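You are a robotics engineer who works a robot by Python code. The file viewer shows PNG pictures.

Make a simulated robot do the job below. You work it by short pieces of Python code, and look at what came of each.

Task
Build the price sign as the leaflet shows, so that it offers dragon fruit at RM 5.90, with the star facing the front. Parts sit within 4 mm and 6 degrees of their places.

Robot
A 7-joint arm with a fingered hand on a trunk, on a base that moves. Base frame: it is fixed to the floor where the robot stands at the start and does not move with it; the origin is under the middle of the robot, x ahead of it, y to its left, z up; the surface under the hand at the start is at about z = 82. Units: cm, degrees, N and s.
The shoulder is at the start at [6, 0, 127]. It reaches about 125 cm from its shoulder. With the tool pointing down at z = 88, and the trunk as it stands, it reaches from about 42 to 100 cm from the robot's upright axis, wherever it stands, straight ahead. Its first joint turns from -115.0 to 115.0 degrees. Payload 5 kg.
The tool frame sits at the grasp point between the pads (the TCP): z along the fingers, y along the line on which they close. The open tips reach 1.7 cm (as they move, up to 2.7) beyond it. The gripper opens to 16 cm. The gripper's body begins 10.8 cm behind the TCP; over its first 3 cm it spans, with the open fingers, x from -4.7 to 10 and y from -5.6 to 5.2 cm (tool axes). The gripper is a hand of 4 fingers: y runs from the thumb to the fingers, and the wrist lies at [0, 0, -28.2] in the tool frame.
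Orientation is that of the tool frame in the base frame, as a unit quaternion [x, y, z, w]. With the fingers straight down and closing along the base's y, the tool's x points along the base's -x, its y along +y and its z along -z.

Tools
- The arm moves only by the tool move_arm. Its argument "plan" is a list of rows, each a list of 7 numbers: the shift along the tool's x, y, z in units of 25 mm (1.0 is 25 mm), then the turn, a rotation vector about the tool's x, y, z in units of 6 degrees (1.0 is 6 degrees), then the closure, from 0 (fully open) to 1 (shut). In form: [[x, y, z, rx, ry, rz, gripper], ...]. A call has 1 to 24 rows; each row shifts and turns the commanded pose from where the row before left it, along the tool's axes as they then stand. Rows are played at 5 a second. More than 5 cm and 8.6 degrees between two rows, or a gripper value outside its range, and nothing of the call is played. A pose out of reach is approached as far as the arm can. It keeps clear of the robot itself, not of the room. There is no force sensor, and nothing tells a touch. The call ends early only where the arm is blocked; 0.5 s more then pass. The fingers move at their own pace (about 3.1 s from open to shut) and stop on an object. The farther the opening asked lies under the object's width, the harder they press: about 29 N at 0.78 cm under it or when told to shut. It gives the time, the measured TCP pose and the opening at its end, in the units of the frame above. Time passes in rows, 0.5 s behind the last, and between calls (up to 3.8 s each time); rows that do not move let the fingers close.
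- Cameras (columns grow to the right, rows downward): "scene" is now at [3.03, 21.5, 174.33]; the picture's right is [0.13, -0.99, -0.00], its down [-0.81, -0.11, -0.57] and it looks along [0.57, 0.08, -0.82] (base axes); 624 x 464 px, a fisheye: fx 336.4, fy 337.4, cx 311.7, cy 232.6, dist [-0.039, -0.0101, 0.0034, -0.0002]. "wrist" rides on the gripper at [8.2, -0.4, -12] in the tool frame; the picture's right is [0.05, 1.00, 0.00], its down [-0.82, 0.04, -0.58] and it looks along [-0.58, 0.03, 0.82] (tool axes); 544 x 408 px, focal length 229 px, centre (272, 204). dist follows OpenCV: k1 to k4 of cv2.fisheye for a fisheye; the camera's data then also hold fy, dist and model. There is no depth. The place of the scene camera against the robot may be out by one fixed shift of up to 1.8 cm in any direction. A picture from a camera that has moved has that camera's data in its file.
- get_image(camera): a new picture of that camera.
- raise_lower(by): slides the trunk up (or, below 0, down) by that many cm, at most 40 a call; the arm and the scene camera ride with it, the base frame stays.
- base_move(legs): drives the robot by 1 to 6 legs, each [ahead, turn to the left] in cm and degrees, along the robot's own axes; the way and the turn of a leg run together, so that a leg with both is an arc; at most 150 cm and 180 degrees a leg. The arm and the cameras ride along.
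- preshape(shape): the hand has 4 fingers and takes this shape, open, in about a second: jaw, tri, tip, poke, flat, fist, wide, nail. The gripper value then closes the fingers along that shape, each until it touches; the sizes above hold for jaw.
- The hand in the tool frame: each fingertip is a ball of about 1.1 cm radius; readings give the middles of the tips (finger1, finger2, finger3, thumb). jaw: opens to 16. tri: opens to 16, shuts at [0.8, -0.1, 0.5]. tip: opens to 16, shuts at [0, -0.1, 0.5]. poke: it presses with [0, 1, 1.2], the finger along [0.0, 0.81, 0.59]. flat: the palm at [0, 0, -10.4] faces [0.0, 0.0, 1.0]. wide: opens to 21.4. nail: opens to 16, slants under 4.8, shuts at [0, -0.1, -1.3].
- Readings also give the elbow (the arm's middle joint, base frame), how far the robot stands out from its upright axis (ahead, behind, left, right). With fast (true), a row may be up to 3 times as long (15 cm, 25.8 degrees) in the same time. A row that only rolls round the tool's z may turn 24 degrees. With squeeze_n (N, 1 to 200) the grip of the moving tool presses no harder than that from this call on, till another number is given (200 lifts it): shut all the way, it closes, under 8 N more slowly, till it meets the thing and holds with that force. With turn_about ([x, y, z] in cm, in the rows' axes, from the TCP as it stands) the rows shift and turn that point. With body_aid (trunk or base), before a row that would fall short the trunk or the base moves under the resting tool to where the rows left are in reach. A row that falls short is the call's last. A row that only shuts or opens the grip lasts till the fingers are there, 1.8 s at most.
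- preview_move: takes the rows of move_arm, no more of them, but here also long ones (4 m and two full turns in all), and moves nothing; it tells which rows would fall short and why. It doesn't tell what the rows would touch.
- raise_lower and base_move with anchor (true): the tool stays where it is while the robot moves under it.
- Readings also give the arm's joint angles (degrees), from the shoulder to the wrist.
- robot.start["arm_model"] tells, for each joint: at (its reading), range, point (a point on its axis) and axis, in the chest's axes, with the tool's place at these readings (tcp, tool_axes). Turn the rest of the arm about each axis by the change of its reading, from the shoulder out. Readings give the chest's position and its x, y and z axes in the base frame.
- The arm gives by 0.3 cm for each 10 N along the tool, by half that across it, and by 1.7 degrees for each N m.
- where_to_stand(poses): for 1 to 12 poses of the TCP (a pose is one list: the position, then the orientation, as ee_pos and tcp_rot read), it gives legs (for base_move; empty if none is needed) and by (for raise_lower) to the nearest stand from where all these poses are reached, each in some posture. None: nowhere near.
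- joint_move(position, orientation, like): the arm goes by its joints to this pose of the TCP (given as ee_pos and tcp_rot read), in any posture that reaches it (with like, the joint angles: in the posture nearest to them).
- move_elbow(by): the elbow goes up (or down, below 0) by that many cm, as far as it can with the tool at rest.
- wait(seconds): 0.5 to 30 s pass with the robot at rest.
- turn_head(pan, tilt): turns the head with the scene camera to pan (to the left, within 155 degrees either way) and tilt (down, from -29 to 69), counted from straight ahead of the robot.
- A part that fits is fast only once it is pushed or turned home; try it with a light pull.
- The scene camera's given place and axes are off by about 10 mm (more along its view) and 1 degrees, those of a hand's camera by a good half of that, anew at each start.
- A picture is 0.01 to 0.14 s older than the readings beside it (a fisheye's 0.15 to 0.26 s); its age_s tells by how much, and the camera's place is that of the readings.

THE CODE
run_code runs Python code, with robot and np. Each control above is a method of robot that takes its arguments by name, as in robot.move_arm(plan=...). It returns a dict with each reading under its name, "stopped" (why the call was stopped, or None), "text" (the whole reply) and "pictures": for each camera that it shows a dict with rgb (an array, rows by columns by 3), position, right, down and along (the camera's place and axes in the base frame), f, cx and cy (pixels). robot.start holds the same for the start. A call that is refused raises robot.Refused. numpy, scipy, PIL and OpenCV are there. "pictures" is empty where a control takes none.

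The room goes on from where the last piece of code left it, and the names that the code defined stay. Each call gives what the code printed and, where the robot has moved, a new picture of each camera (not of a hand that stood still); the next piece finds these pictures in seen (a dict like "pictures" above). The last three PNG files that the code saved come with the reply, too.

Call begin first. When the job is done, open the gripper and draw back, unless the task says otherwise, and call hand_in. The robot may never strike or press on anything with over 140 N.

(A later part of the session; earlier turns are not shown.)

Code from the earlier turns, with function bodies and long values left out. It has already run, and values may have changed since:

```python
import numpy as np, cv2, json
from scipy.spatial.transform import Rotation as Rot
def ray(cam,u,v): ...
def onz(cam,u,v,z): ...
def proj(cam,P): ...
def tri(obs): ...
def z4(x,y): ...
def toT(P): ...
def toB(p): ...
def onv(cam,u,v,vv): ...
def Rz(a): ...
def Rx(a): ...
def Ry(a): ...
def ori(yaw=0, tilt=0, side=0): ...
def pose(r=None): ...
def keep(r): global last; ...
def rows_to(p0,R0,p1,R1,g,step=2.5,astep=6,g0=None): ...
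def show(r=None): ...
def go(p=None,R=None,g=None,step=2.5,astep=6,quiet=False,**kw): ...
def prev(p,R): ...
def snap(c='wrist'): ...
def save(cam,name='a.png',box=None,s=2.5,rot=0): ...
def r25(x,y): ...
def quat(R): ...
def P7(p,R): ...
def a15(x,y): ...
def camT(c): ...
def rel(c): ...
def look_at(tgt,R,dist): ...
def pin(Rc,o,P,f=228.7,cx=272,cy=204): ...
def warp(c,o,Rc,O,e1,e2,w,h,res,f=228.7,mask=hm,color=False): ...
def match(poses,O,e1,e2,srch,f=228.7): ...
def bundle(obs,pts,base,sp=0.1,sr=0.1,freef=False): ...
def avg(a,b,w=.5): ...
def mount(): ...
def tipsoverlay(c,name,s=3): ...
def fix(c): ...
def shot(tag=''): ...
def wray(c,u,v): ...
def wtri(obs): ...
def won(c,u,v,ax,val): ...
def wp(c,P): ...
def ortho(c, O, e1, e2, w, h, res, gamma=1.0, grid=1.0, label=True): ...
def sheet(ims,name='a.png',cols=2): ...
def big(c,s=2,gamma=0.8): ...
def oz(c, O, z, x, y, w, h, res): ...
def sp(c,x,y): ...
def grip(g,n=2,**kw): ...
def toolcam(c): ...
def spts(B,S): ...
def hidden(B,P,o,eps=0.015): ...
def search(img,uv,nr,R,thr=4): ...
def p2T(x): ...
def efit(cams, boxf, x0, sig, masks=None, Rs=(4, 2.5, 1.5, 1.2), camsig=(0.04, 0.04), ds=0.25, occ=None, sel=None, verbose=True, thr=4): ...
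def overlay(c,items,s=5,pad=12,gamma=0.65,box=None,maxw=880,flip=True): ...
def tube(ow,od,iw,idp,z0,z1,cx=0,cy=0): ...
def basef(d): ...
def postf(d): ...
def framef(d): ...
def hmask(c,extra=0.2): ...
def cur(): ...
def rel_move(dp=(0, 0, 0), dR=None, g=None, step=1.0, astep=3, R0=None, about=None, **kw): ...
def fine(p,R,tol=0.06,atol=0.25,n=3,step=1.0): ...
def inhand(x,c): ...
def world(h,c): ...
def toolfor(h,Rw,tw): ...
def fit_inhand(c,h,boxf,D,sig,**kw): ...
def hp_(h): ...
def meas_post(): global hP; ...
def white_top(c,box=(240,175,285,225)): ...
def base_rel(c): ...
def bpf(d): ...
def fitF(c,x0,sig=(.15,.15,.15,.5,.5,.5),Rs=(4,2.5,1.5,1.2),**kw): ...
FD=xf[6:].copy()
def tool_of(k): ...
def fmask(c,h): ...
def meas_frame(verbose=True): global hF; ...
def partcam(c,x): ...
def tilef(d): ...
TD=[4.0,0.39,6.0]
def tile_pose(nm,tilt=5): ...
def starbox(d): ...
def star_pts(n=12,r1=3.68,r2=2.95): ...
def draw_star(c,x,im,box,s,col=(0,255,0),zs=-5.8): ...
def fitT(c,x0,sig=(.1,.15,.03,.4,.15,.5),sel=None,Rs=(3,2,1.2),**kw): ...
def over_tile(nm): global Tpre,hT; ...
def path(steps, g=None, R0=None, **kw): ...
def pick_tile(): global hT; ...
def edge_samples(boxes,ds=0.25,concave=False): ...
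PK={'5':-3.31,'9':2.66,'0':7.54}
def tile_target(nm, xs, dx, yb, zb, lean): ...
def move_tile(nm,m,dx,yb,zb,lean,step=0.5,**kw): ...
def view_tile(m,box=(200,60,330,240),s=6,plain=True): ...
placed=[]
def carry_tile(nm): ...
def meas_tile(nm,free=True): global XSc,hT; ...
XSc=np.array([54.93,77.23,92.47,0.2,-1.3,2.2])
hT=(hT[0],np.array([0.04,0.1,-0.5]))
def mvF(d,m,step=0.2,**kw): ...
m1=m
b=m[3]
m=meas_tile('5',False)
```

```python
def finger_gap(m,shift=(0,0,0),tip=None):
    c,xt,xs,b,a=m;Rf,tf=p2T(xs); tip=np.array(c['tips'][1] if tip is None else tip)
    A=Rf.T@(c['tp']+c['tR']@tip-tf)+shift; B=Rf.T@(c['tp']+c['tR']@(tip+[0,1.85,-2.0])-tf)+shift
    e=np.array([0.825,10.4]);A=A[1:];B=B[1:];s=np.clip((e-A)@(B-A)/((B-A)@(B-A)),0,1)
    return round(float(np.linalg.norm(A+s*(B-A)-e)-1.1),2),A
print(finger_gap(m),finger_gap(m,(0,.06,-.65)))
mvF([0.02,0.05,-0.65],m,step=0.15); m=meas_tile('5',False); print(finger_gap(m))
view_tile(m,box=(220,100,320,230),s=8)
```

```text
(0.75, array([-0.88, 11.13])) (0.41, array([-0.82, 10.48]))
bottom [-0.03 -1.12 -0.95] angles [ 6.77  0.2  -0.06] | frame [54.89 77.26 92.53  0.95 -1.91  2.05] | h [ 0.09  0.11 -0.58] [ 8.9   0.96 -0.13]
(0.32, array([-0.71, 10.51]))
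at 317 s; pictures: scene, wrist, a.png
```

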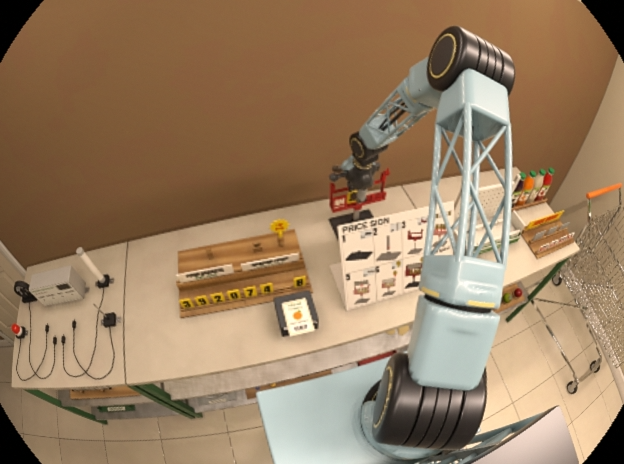

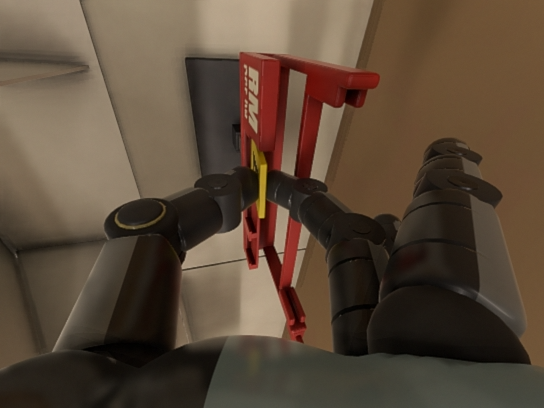

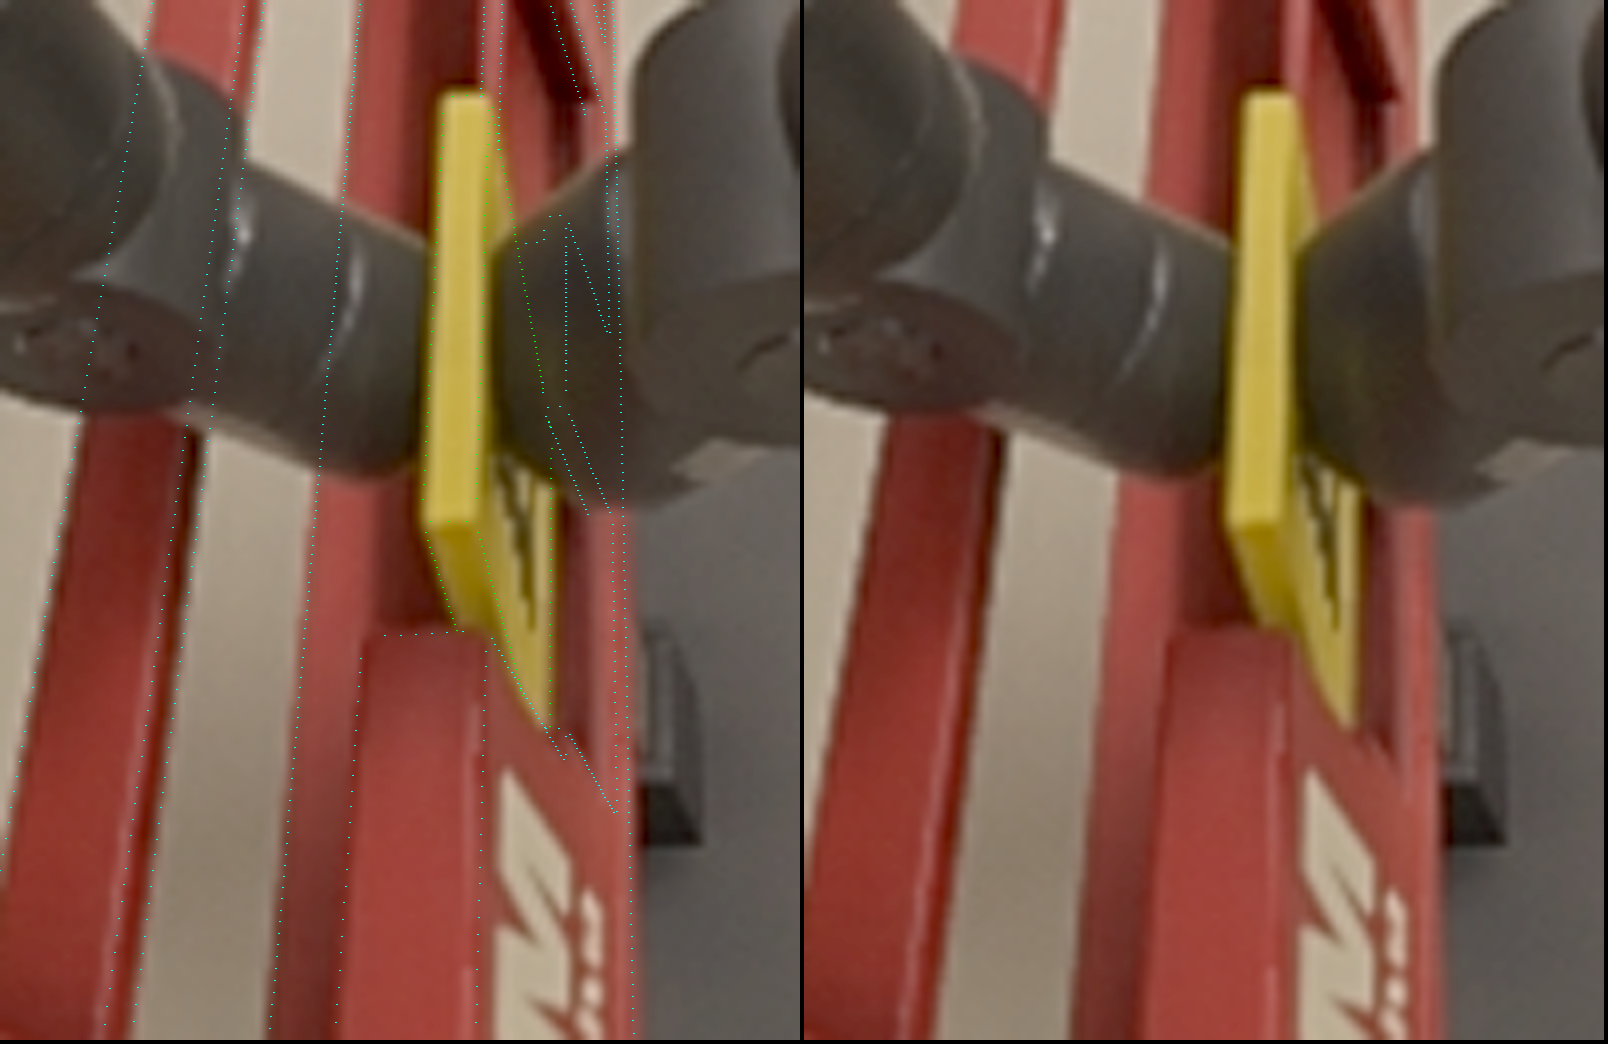

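```python
grip(0.945,2); c=shot()
sheet([overlay(c,[(framef(FD),*p2T(fitF(c,XSc)))],box=(200,80,320,240),s=7,maxw=1400)],cols=1)
```

```text
w 1.05 [[3.05, 11.48, -0.71], [-0.03, 1.39, 0.56], [-3.0, 10.9, -0.32], [0.01, -1.61, 0.35]]
at 318 s; pictures: scene, wrist, a.png
```

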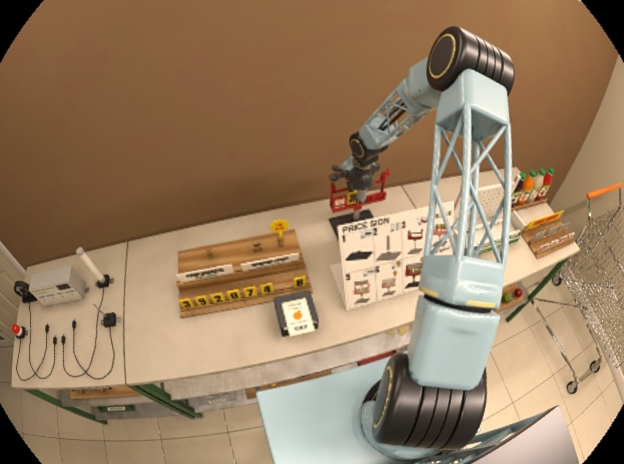

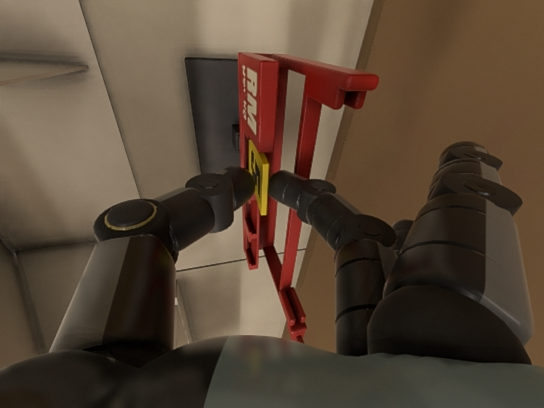

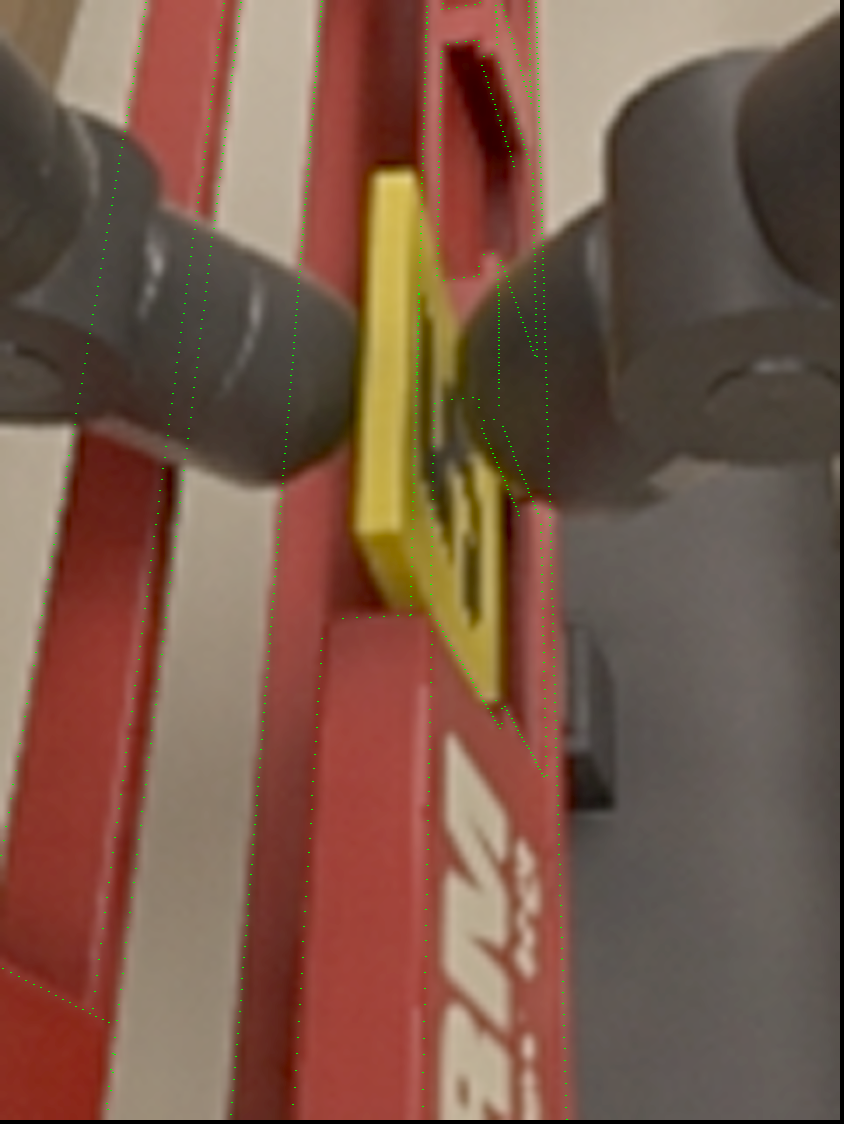

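```python
path([(0,.03,.25),(0,.05,.25),(0,.05,.3),(0,0,.4),(0,0,.6),(0,0,1.0),(0,0,1.0)]); c=shot()
def check_tile(nm,c,z0=-2.76):
    xs=fitF(c,XSc,sig=(.1,.12,.04,.6,.5,.5),occ=[(tilef(TD),*tile_target(k,XSc,0,-1.14,-2.76,0)) for k in set(placed)|{nm}])
    R,t=tile_target(nm,xs,0,-1.14,z0,0); x0=np.concatenate([t,Rot.from_matrix(R).as_rotvec(degrees=True)])
    x=fitT(c,x0,sig=(.04,.1,.6,1,.3,.5),occ=[(framef(FD),*p2T(xs))],Rs=(6,4,2,1.2))
    Rf,tf=p2T(xs);Rt,tt=p2T(x);print(nm,'top in frame',Rf.T@(tt-tf),'frame',xs); return c,x,xs,None,None
m=check_tile('5',c); view_tile(m,box=(200,80,320,240),s=6)
```

```text
5 top in frame [-3.28 -1.15  9.75] frame [54.87 77.3  92.56  0.56 -1.68  2.25]
at 320 s; pictures: scene, wrist, a.png
```

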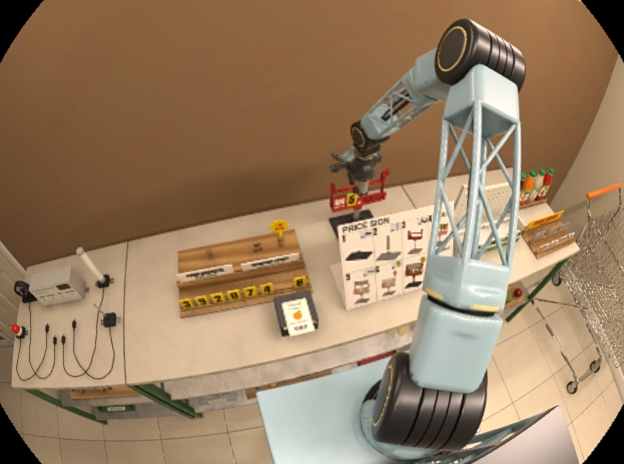

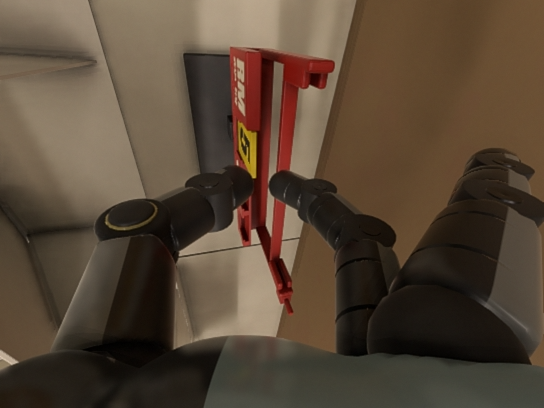

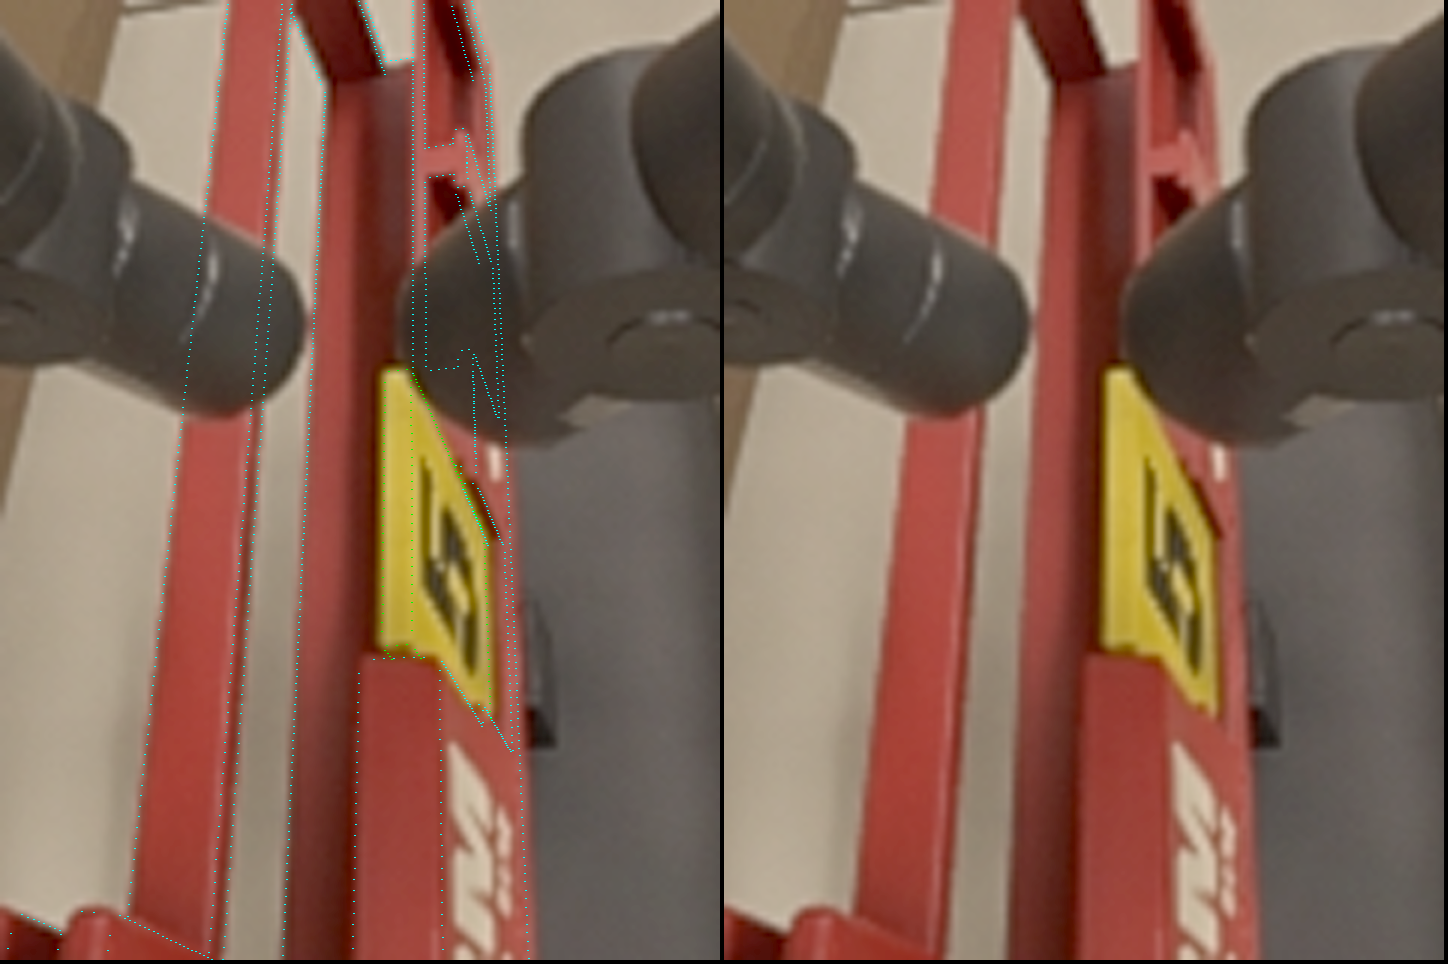

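```python
placed.append('5')
def to_rack(nm):
    p0,R0=pose(); go([p0[0],p0[1]-1,116],R0,step=2.5,quiet=True)
    p,R=tile_pose(nm,6)
    go([28,68,116],R,step=3.5,quiet=True)
    go([p[0],p[1],103],R,step=3.5,quiet=True)
to_rack('9')
c,x=over_tile('9')
sheet([overlay(c,[(tilef(TD),*p2T(x))],box=(200,100,320,250),s=6,maxw=1400)],cols=1)
```

```text
w 1.36 [[3.01, 12.42, -1.51], [-0.02, 1.74, 0.69], [-3.01, 12.49, -1.43], [0.07, -1.99, 0.44]]
tile [-6.32 56.48 88.85  0.2  -0.07 -1.26]
tile [-6.34 56.5  88.84  0.19 -0.02 -1.15]
tile [-6.27 56.59 88.82 -0.03  0.05 -1.39] grasp point in tile [-0.05 -0.03 -0.66]
in hand t [-0.05 -0.01 -0.17] R [5.9  0.11 0.25]
t 330.6 tcp [-6.35 56.6  88.71] z [ 0.    0.1  -0.99] y [0.02 0.99 0.1 ] w 1.43 j [-28.8, 60.3, 10.3, 100.2, -40.2, 19.3, 72.7] elbow [  9.78  40.99 158.12]
at 331 s; pictures: scene, wrist, a.png
```

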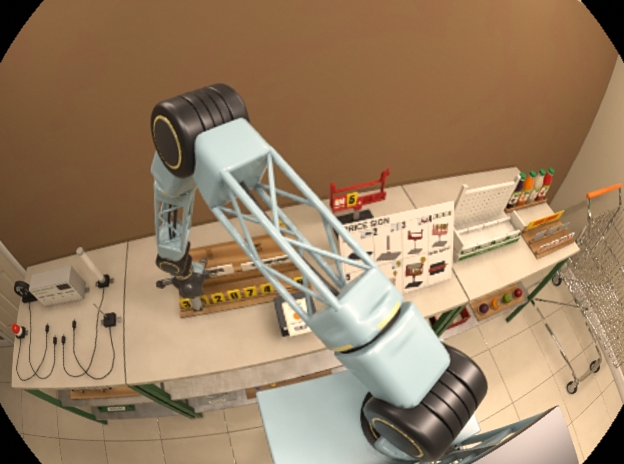

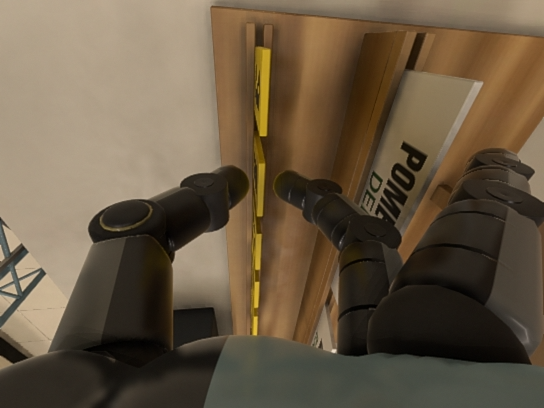

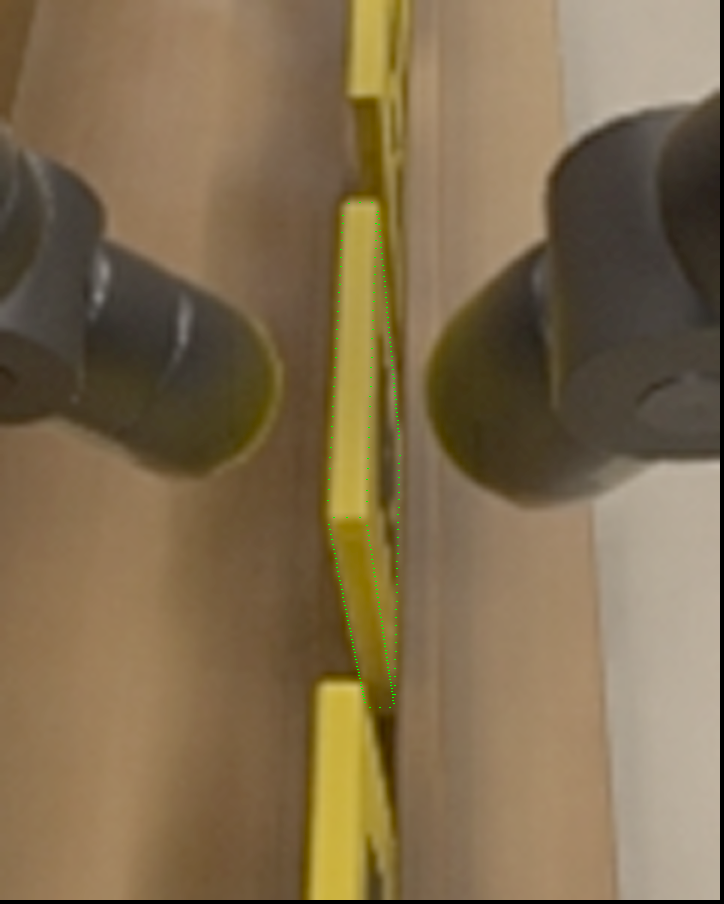

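```python
c,x=pick_tile(); cpick=c
XSc=np.array([54.9,77.28,92.5,0.5,-1.6,2.2])
carry_tile('9')
m=meas_tile('9')
move_tile('9',m,0.0,-1.14,1.5,7.5,step=1); m=meas_tile('9')
sheet([overlay(cpick,[],box=(180,0,544,300),s=2.5,maxw=1400),overlay(m[0],[(tilef(TD),*p2T(m[1])),(framef(FD),*p2T(m[2]))],box=(220,100,290,230),s=9,maxw=1400)])
```

```text
w 1.08 [[3.01, 12.42, -1.51], [-0.05, 1.43, 0.62], [-2.97, 12.37, -1.49], [0.03, -1.72, 0.41]]
0.03 [[3.1, 9.6, 0.39], [-0.02, 0.95, 0.62], [-3.02, 9.4, 0.32], [-0.06, -1.08, 0.29]]
in hand t [-0.03  0.14 -0.34] R [7.26 1.28 0.04]
t 342.3 tcp [ 57.48  75.31 109.52] z [ 0.04  0.28 -0.96] y [-0.05  0.96  0.28] w 0.02 j [39.2, 47.6, 27.4, 96.8, -36.1, 27.2, 5.4] elbow [ 55.87  33.2  167.91]
   err [ 0.04  0.09 -0.03] [-0.25 -0.1  -0.11]
bottom [ 0.31 -1.04  5.03] angles [ 8.22 -0.21 -0.23] | frame [54.86 77.17 92.54  0.23 -1.23  2.32] | h [-0.02  0.17 -0.34] [7.57 1.34 0.29]
bottom [ 0.02 -1.05  1.56] angles [ 6.67 -0.33 -0.31] | frame [54.86 77.21 92.53  0.63 -1.22  2.52] | h [-0.03  0.16 -0.32] [7.49 1.36 0.33]
at 344 s; pictures: scene, wrist, a.png
```

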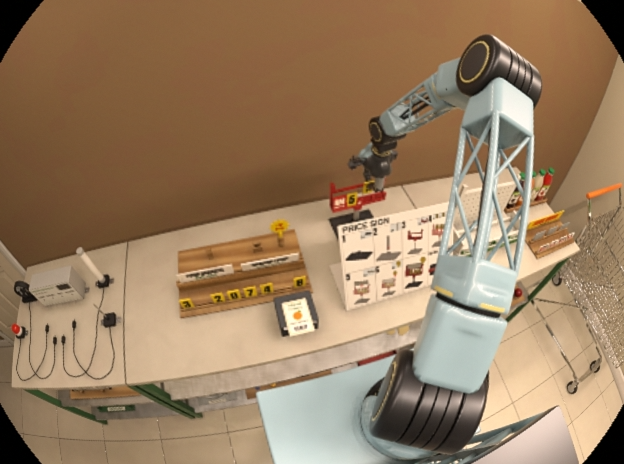

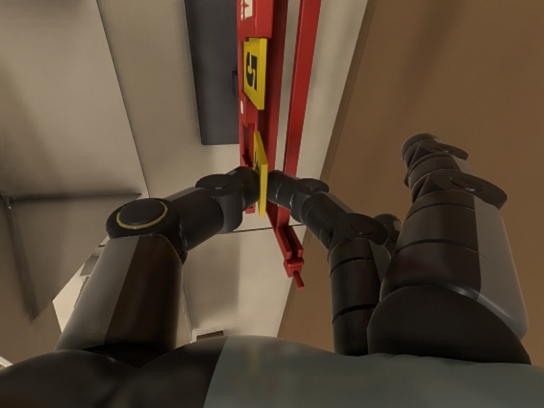

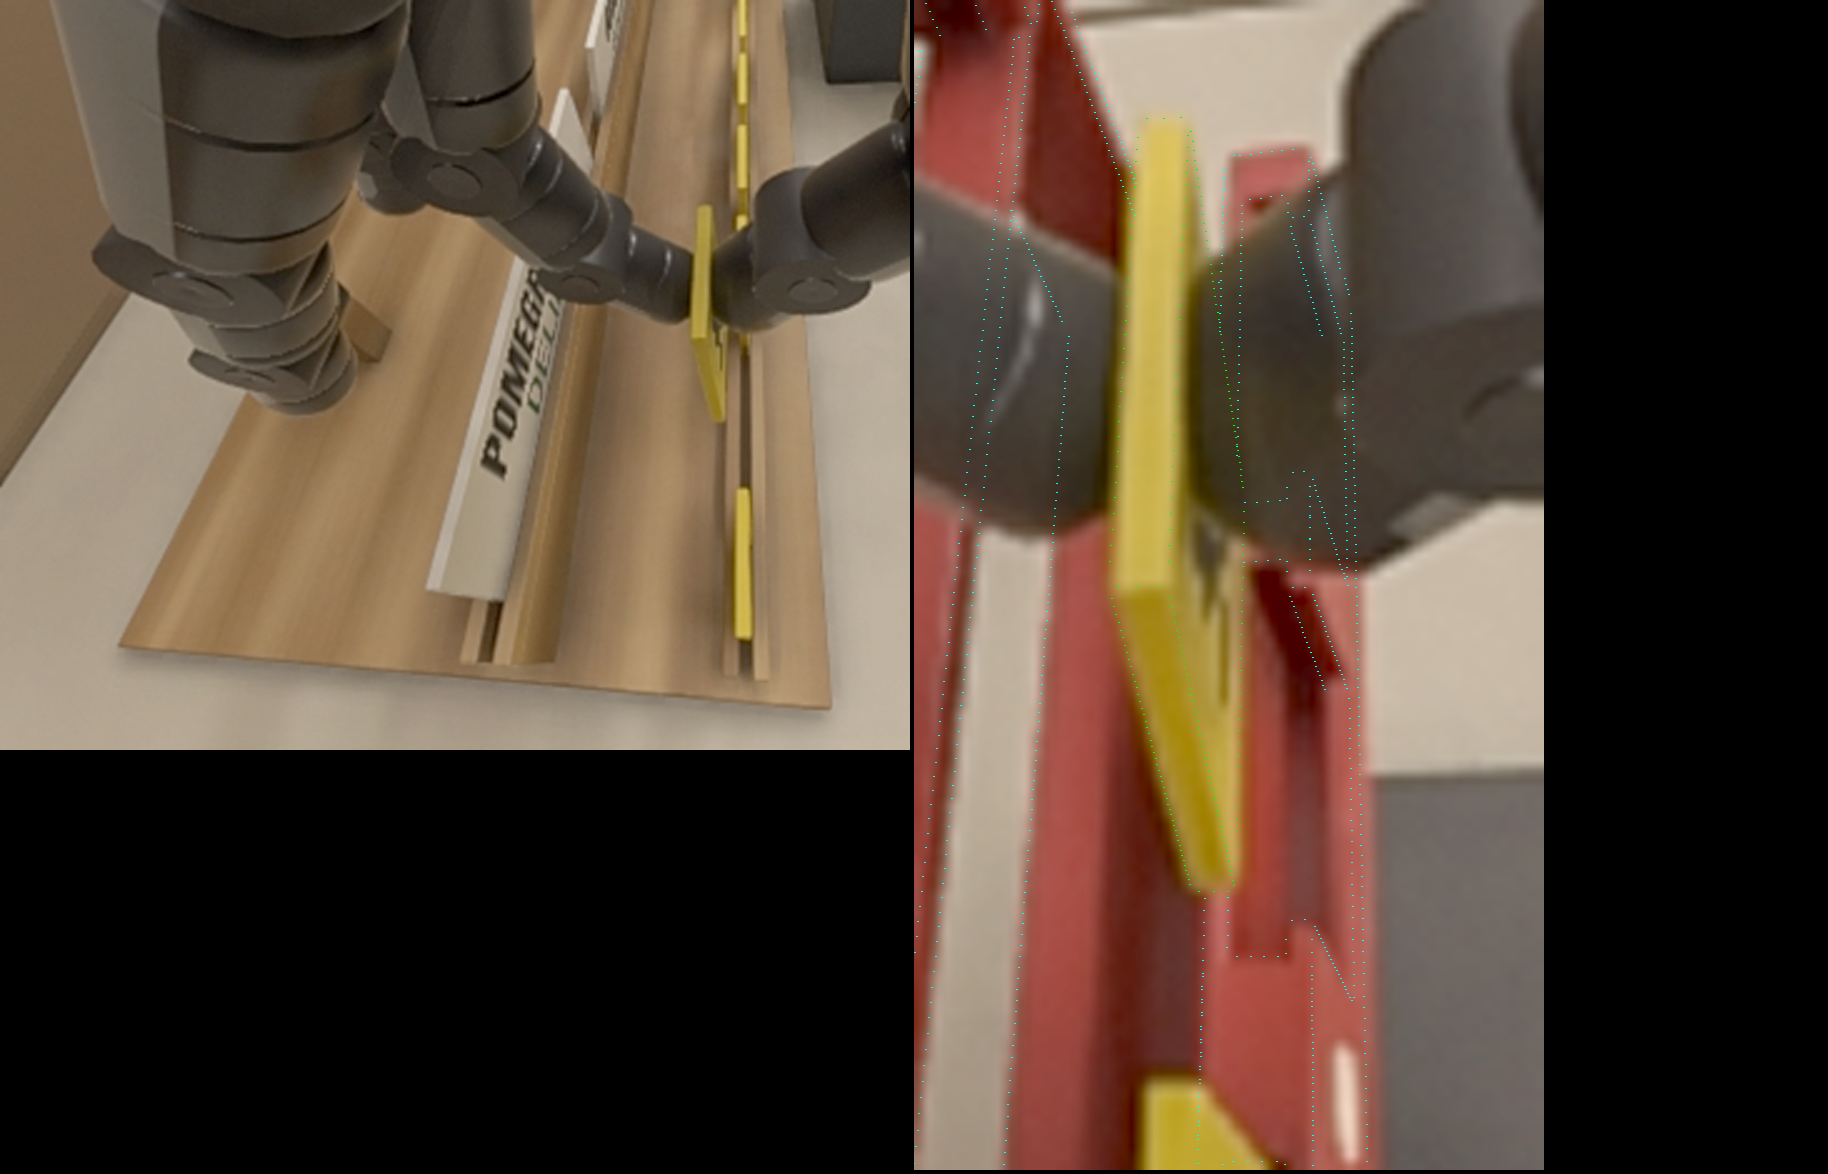

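```python
move_tile('9',m,0.0,-1.16,0.25,7.5,step=0.5); m=meas_tile('9')
b=m[3]
if np.hypot(b[0],b[1]+1.16)>0.04 or abs(b[2]-0.22)>0.1: mvF([-b[0],-1.16-b[1],0.22-b[2]],m); m=meas_tile('9')
view_tile(m,box=(230,110,280,185),s=15)
```

```text
bottom [-0.   -1.25  0.25] angles [ 7.01  0.11 -0.09] | frame [54.91 77.31 92.55  0.84 -1.3   2.48] | h [-0.03  0.16 -0.31] [7.61 1.31 0.56]
bottom [ 0.06 -1.15  0.2 ] angles [ 7.15 -0.07  0.14] | frame [54.84 77.33 92.48  0.74 -1.05  2.47] | h [-0.02  0.17 -0.32] [7.62 1.29 0.27]
at 345 s; pictures: scene, wrist, a.png
```

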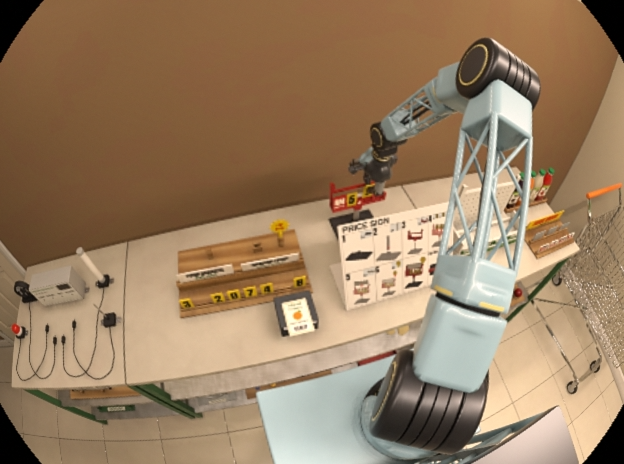

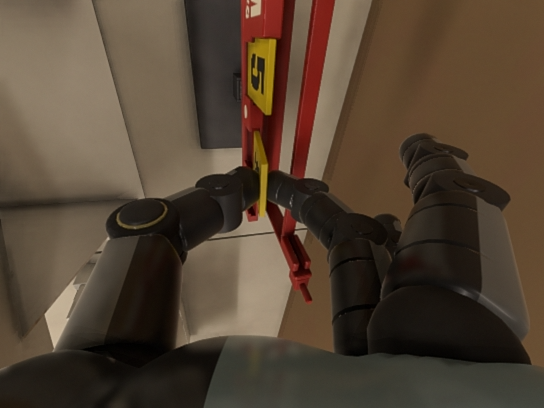

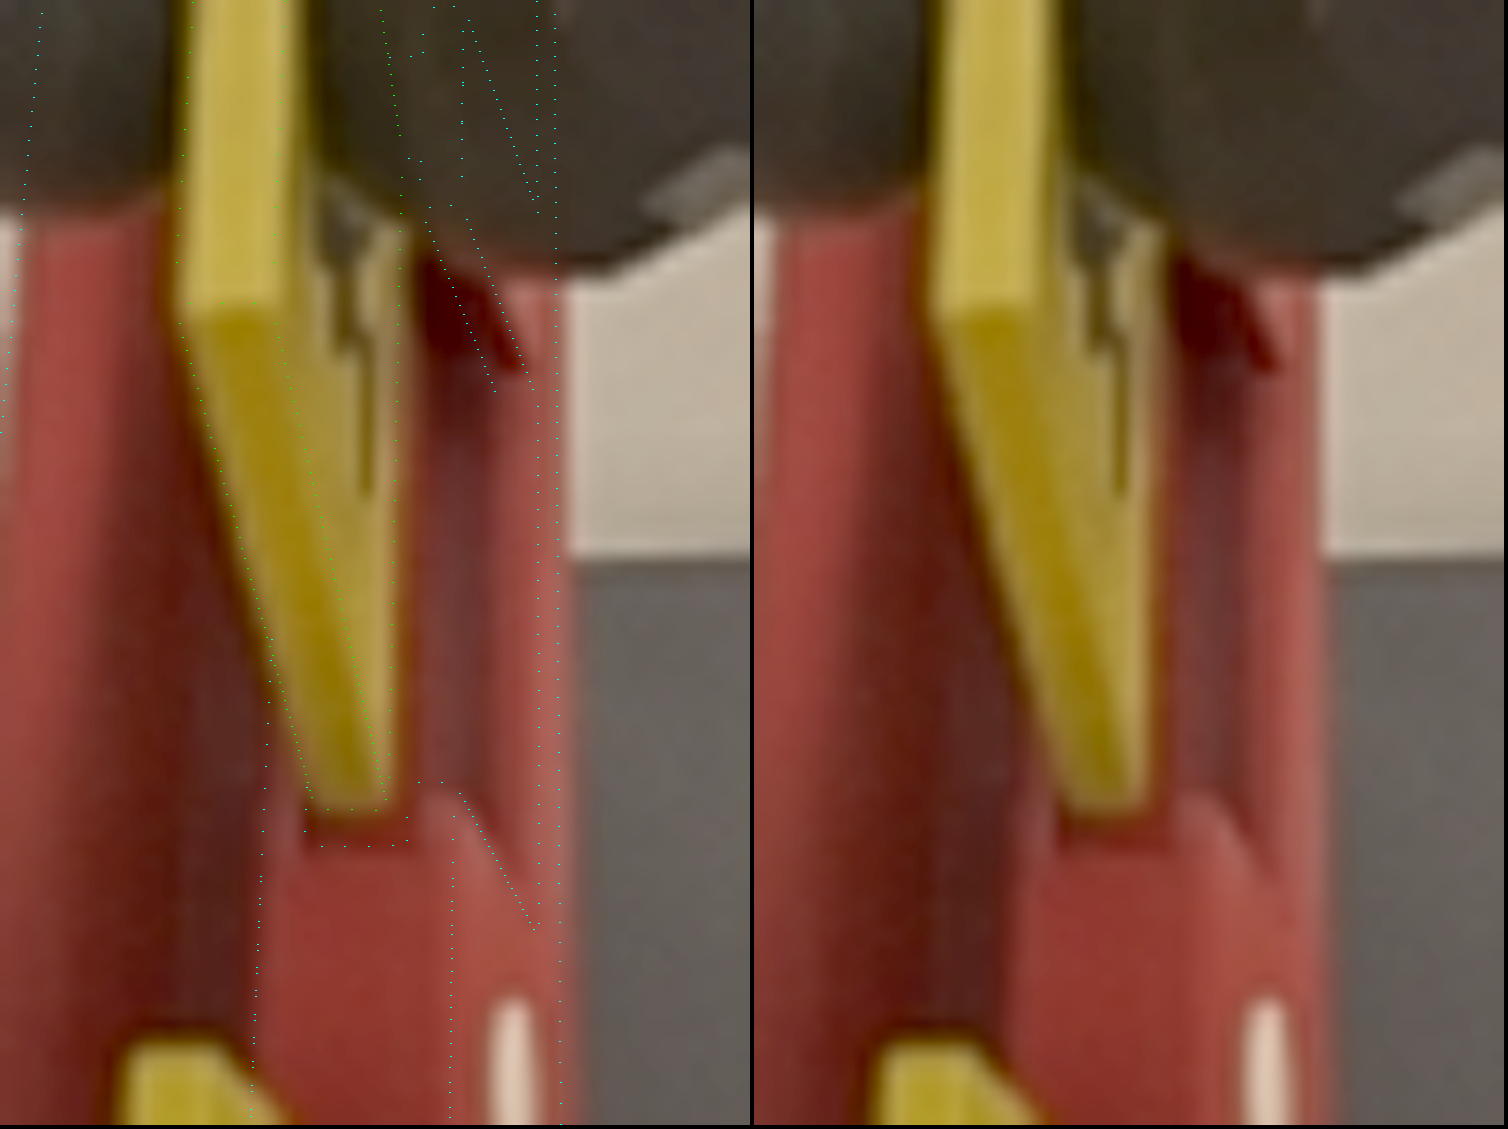

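```python
def insert_tile(nm,m):
    b=m[3]; mvF([-b[0]+0.01,-1.15-b[1],0],m); 
    mvF([0,0.01,-0.4-b[2]],m,step=0.15); h0=hT; m=meas_tile(nm,False)
    if m[3][2]>-0.22 or abs(hT[1][2]-h0[1][2])>0.05: print('not in'); return m,False
    mvF([-m[3][0]*0.5,0.06,-1.0-m[3][2]],m,step=0.15); m=meas_tile(nm,False); print(finger_gap(m))
    return m,m[3][2]<-0.8
m,ok=insert_tile('9',m); view_tile(m,box=(220,100,300,230),s=9)
```

```text
bottom [-0.06 -1.16 -0.4 ] angles [ 6.98 -0.05  0.13] | frame [54.91 77.31 92.49  0.9  -1.22  2.49] | h [ 0.01  0.16 -0.33] [7.54 1.28 0.33]
bottom [-0.09 -1.09 -0.99] angles [ 7.23 -0.34 -0.2 ] | frame [54.91 77.16 92.52  0.8  -1.03  2.75] | h [ 0.02  0.16 -0.34] [7.5  1.27 0.38]
(0.54, array([-0.84, 10.77]))
at 348 s; pictures: scene, wrist, a.png
```

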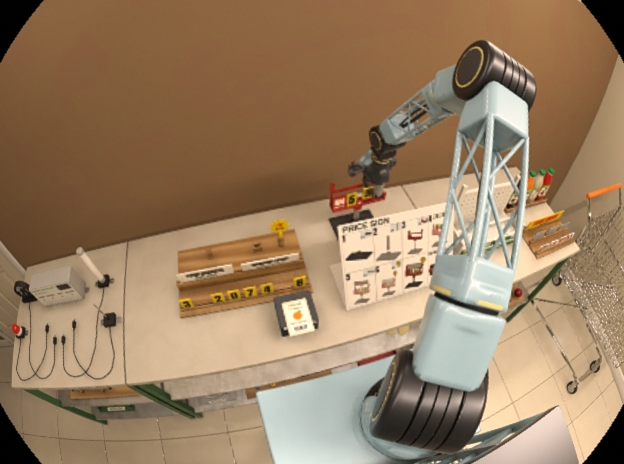

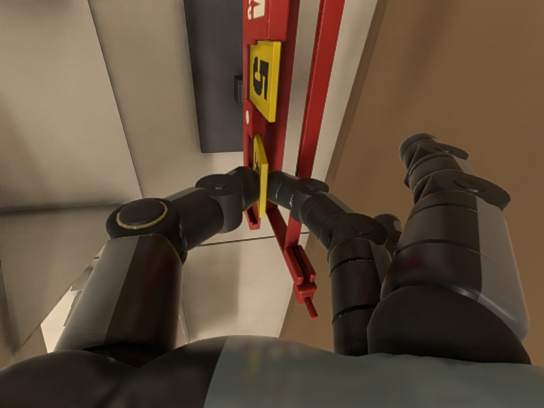

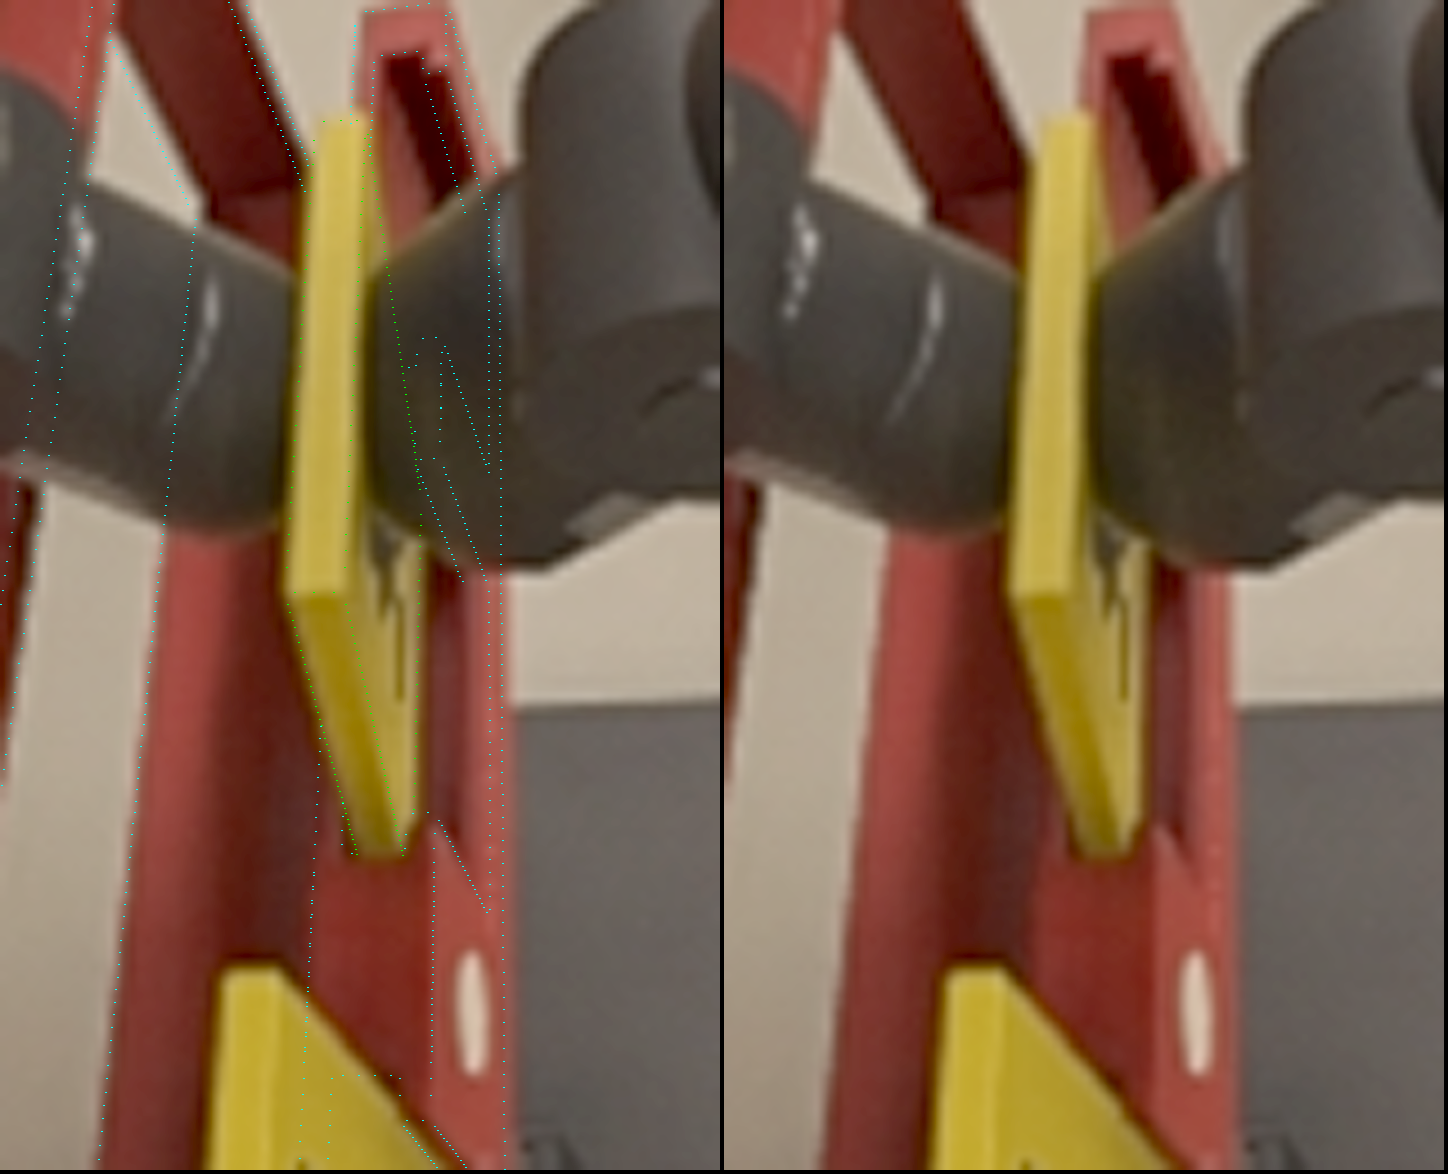

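```python
def release_tile(nm):
    grip(0.94,2)
    path([(0,.03,.25),(0,.05,.25),(0,.05,.3),(0,0,.4),(0,0,.6),(0,0,1.0),(0,0,1.0)]); c=shot()
    return check_tile(nm,c)
m=release_tile('9'); view_tile(m,box=(200,40,320,240),s=5)
```

```text
w 0.9 [[2.97, 12.25, -1.28], [0.04, 1.45, 0.61], [-3.02, 12.05, -1.2], [-0.03, -1.71, 0.33]]
9 top in frame [ 2.73 -1.26 10.3 ] frame [55.04 77.32 92.51  1.32 -1.55  1.94]
at 352 s; pictures: scene, wrist, a.png
```

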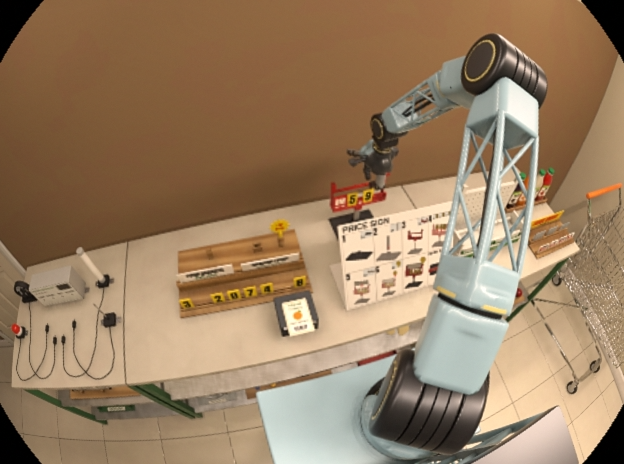

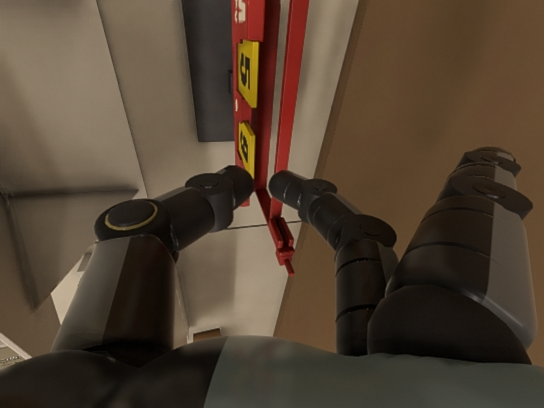

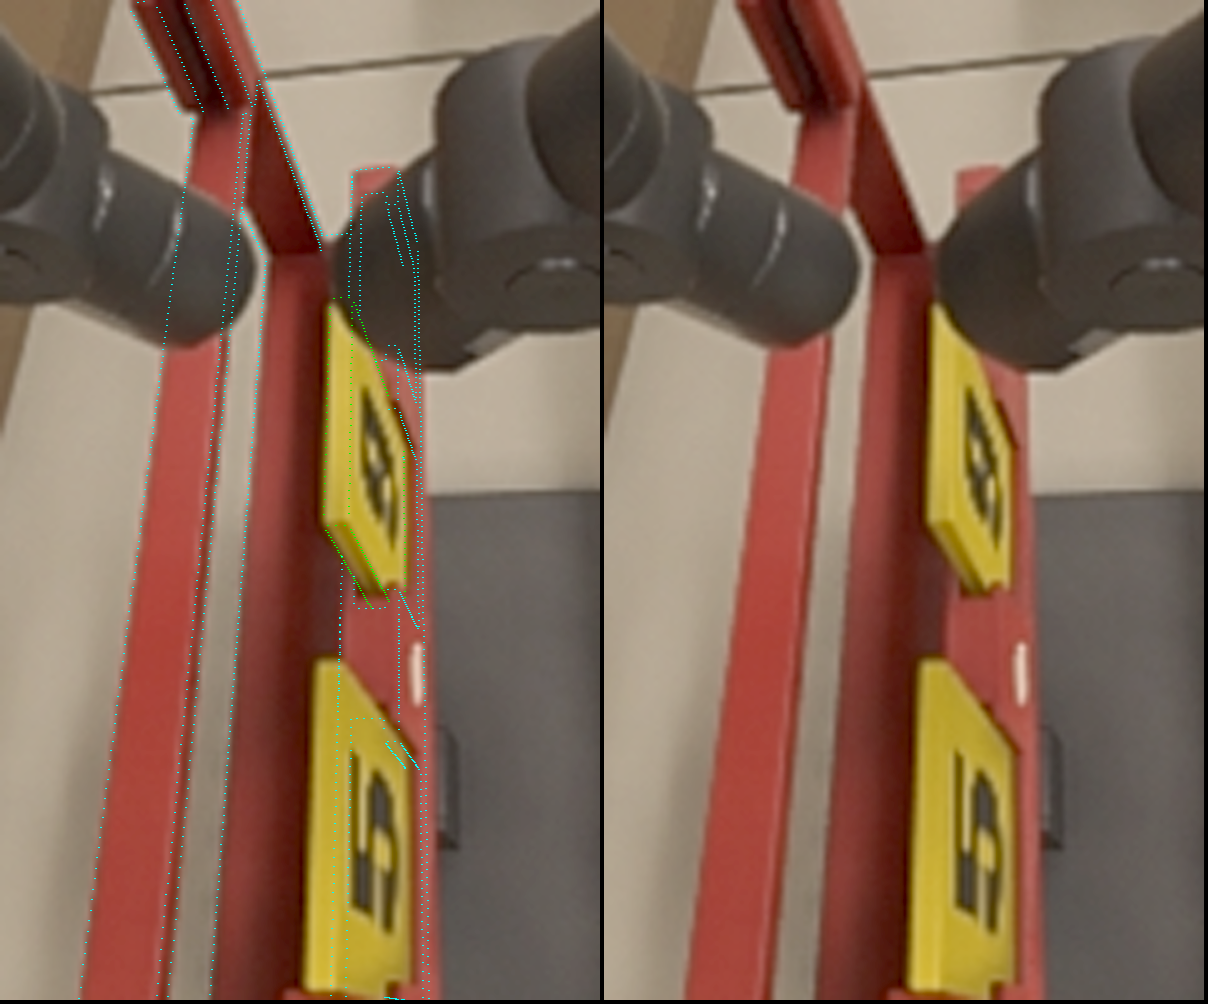

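```python
placed.append('9')
to_rack('0')
c,x=over_tile('0')
sheet([overlay(c,[(tilef(TD),*p2T(x))],box=(200,100,320,250),s=6,maxw=1400)],cols=1)
```

```text
w 1.52 [[2.96, 12.27, -1.34], [0.03, 1.83, 0.59], [-3.0, 12.36, -1.32], [-0.04, -2.01, 0.46]]
tile [ 4.93 56.21 88.84  0.02 -0.04 -0.82]
tile [ 4.84 56.22 88.81  0.19  0.04 -1.19]
tile [ 4.91 56.25 88.84  0.12 -0.05 -1.38] grasp point in tile [-0.16 -0.03 -0.6 ]
in hand t [-0.16 -0.01 -0.11] R [6.  0.1 0.5]
t 362.0 tcp [ 4.71 56.3  88.76] z [ 0.    0.11 -0.99] y [0.02 0.99 0.11] w 1.54 j [-24.3, 57.1, 4.9, 109.9, -42.5, 10.5, 69.3] elbow [ 14.2   41.67 160.64]
at 362 s; pictures: scene, wrist, a.png
```

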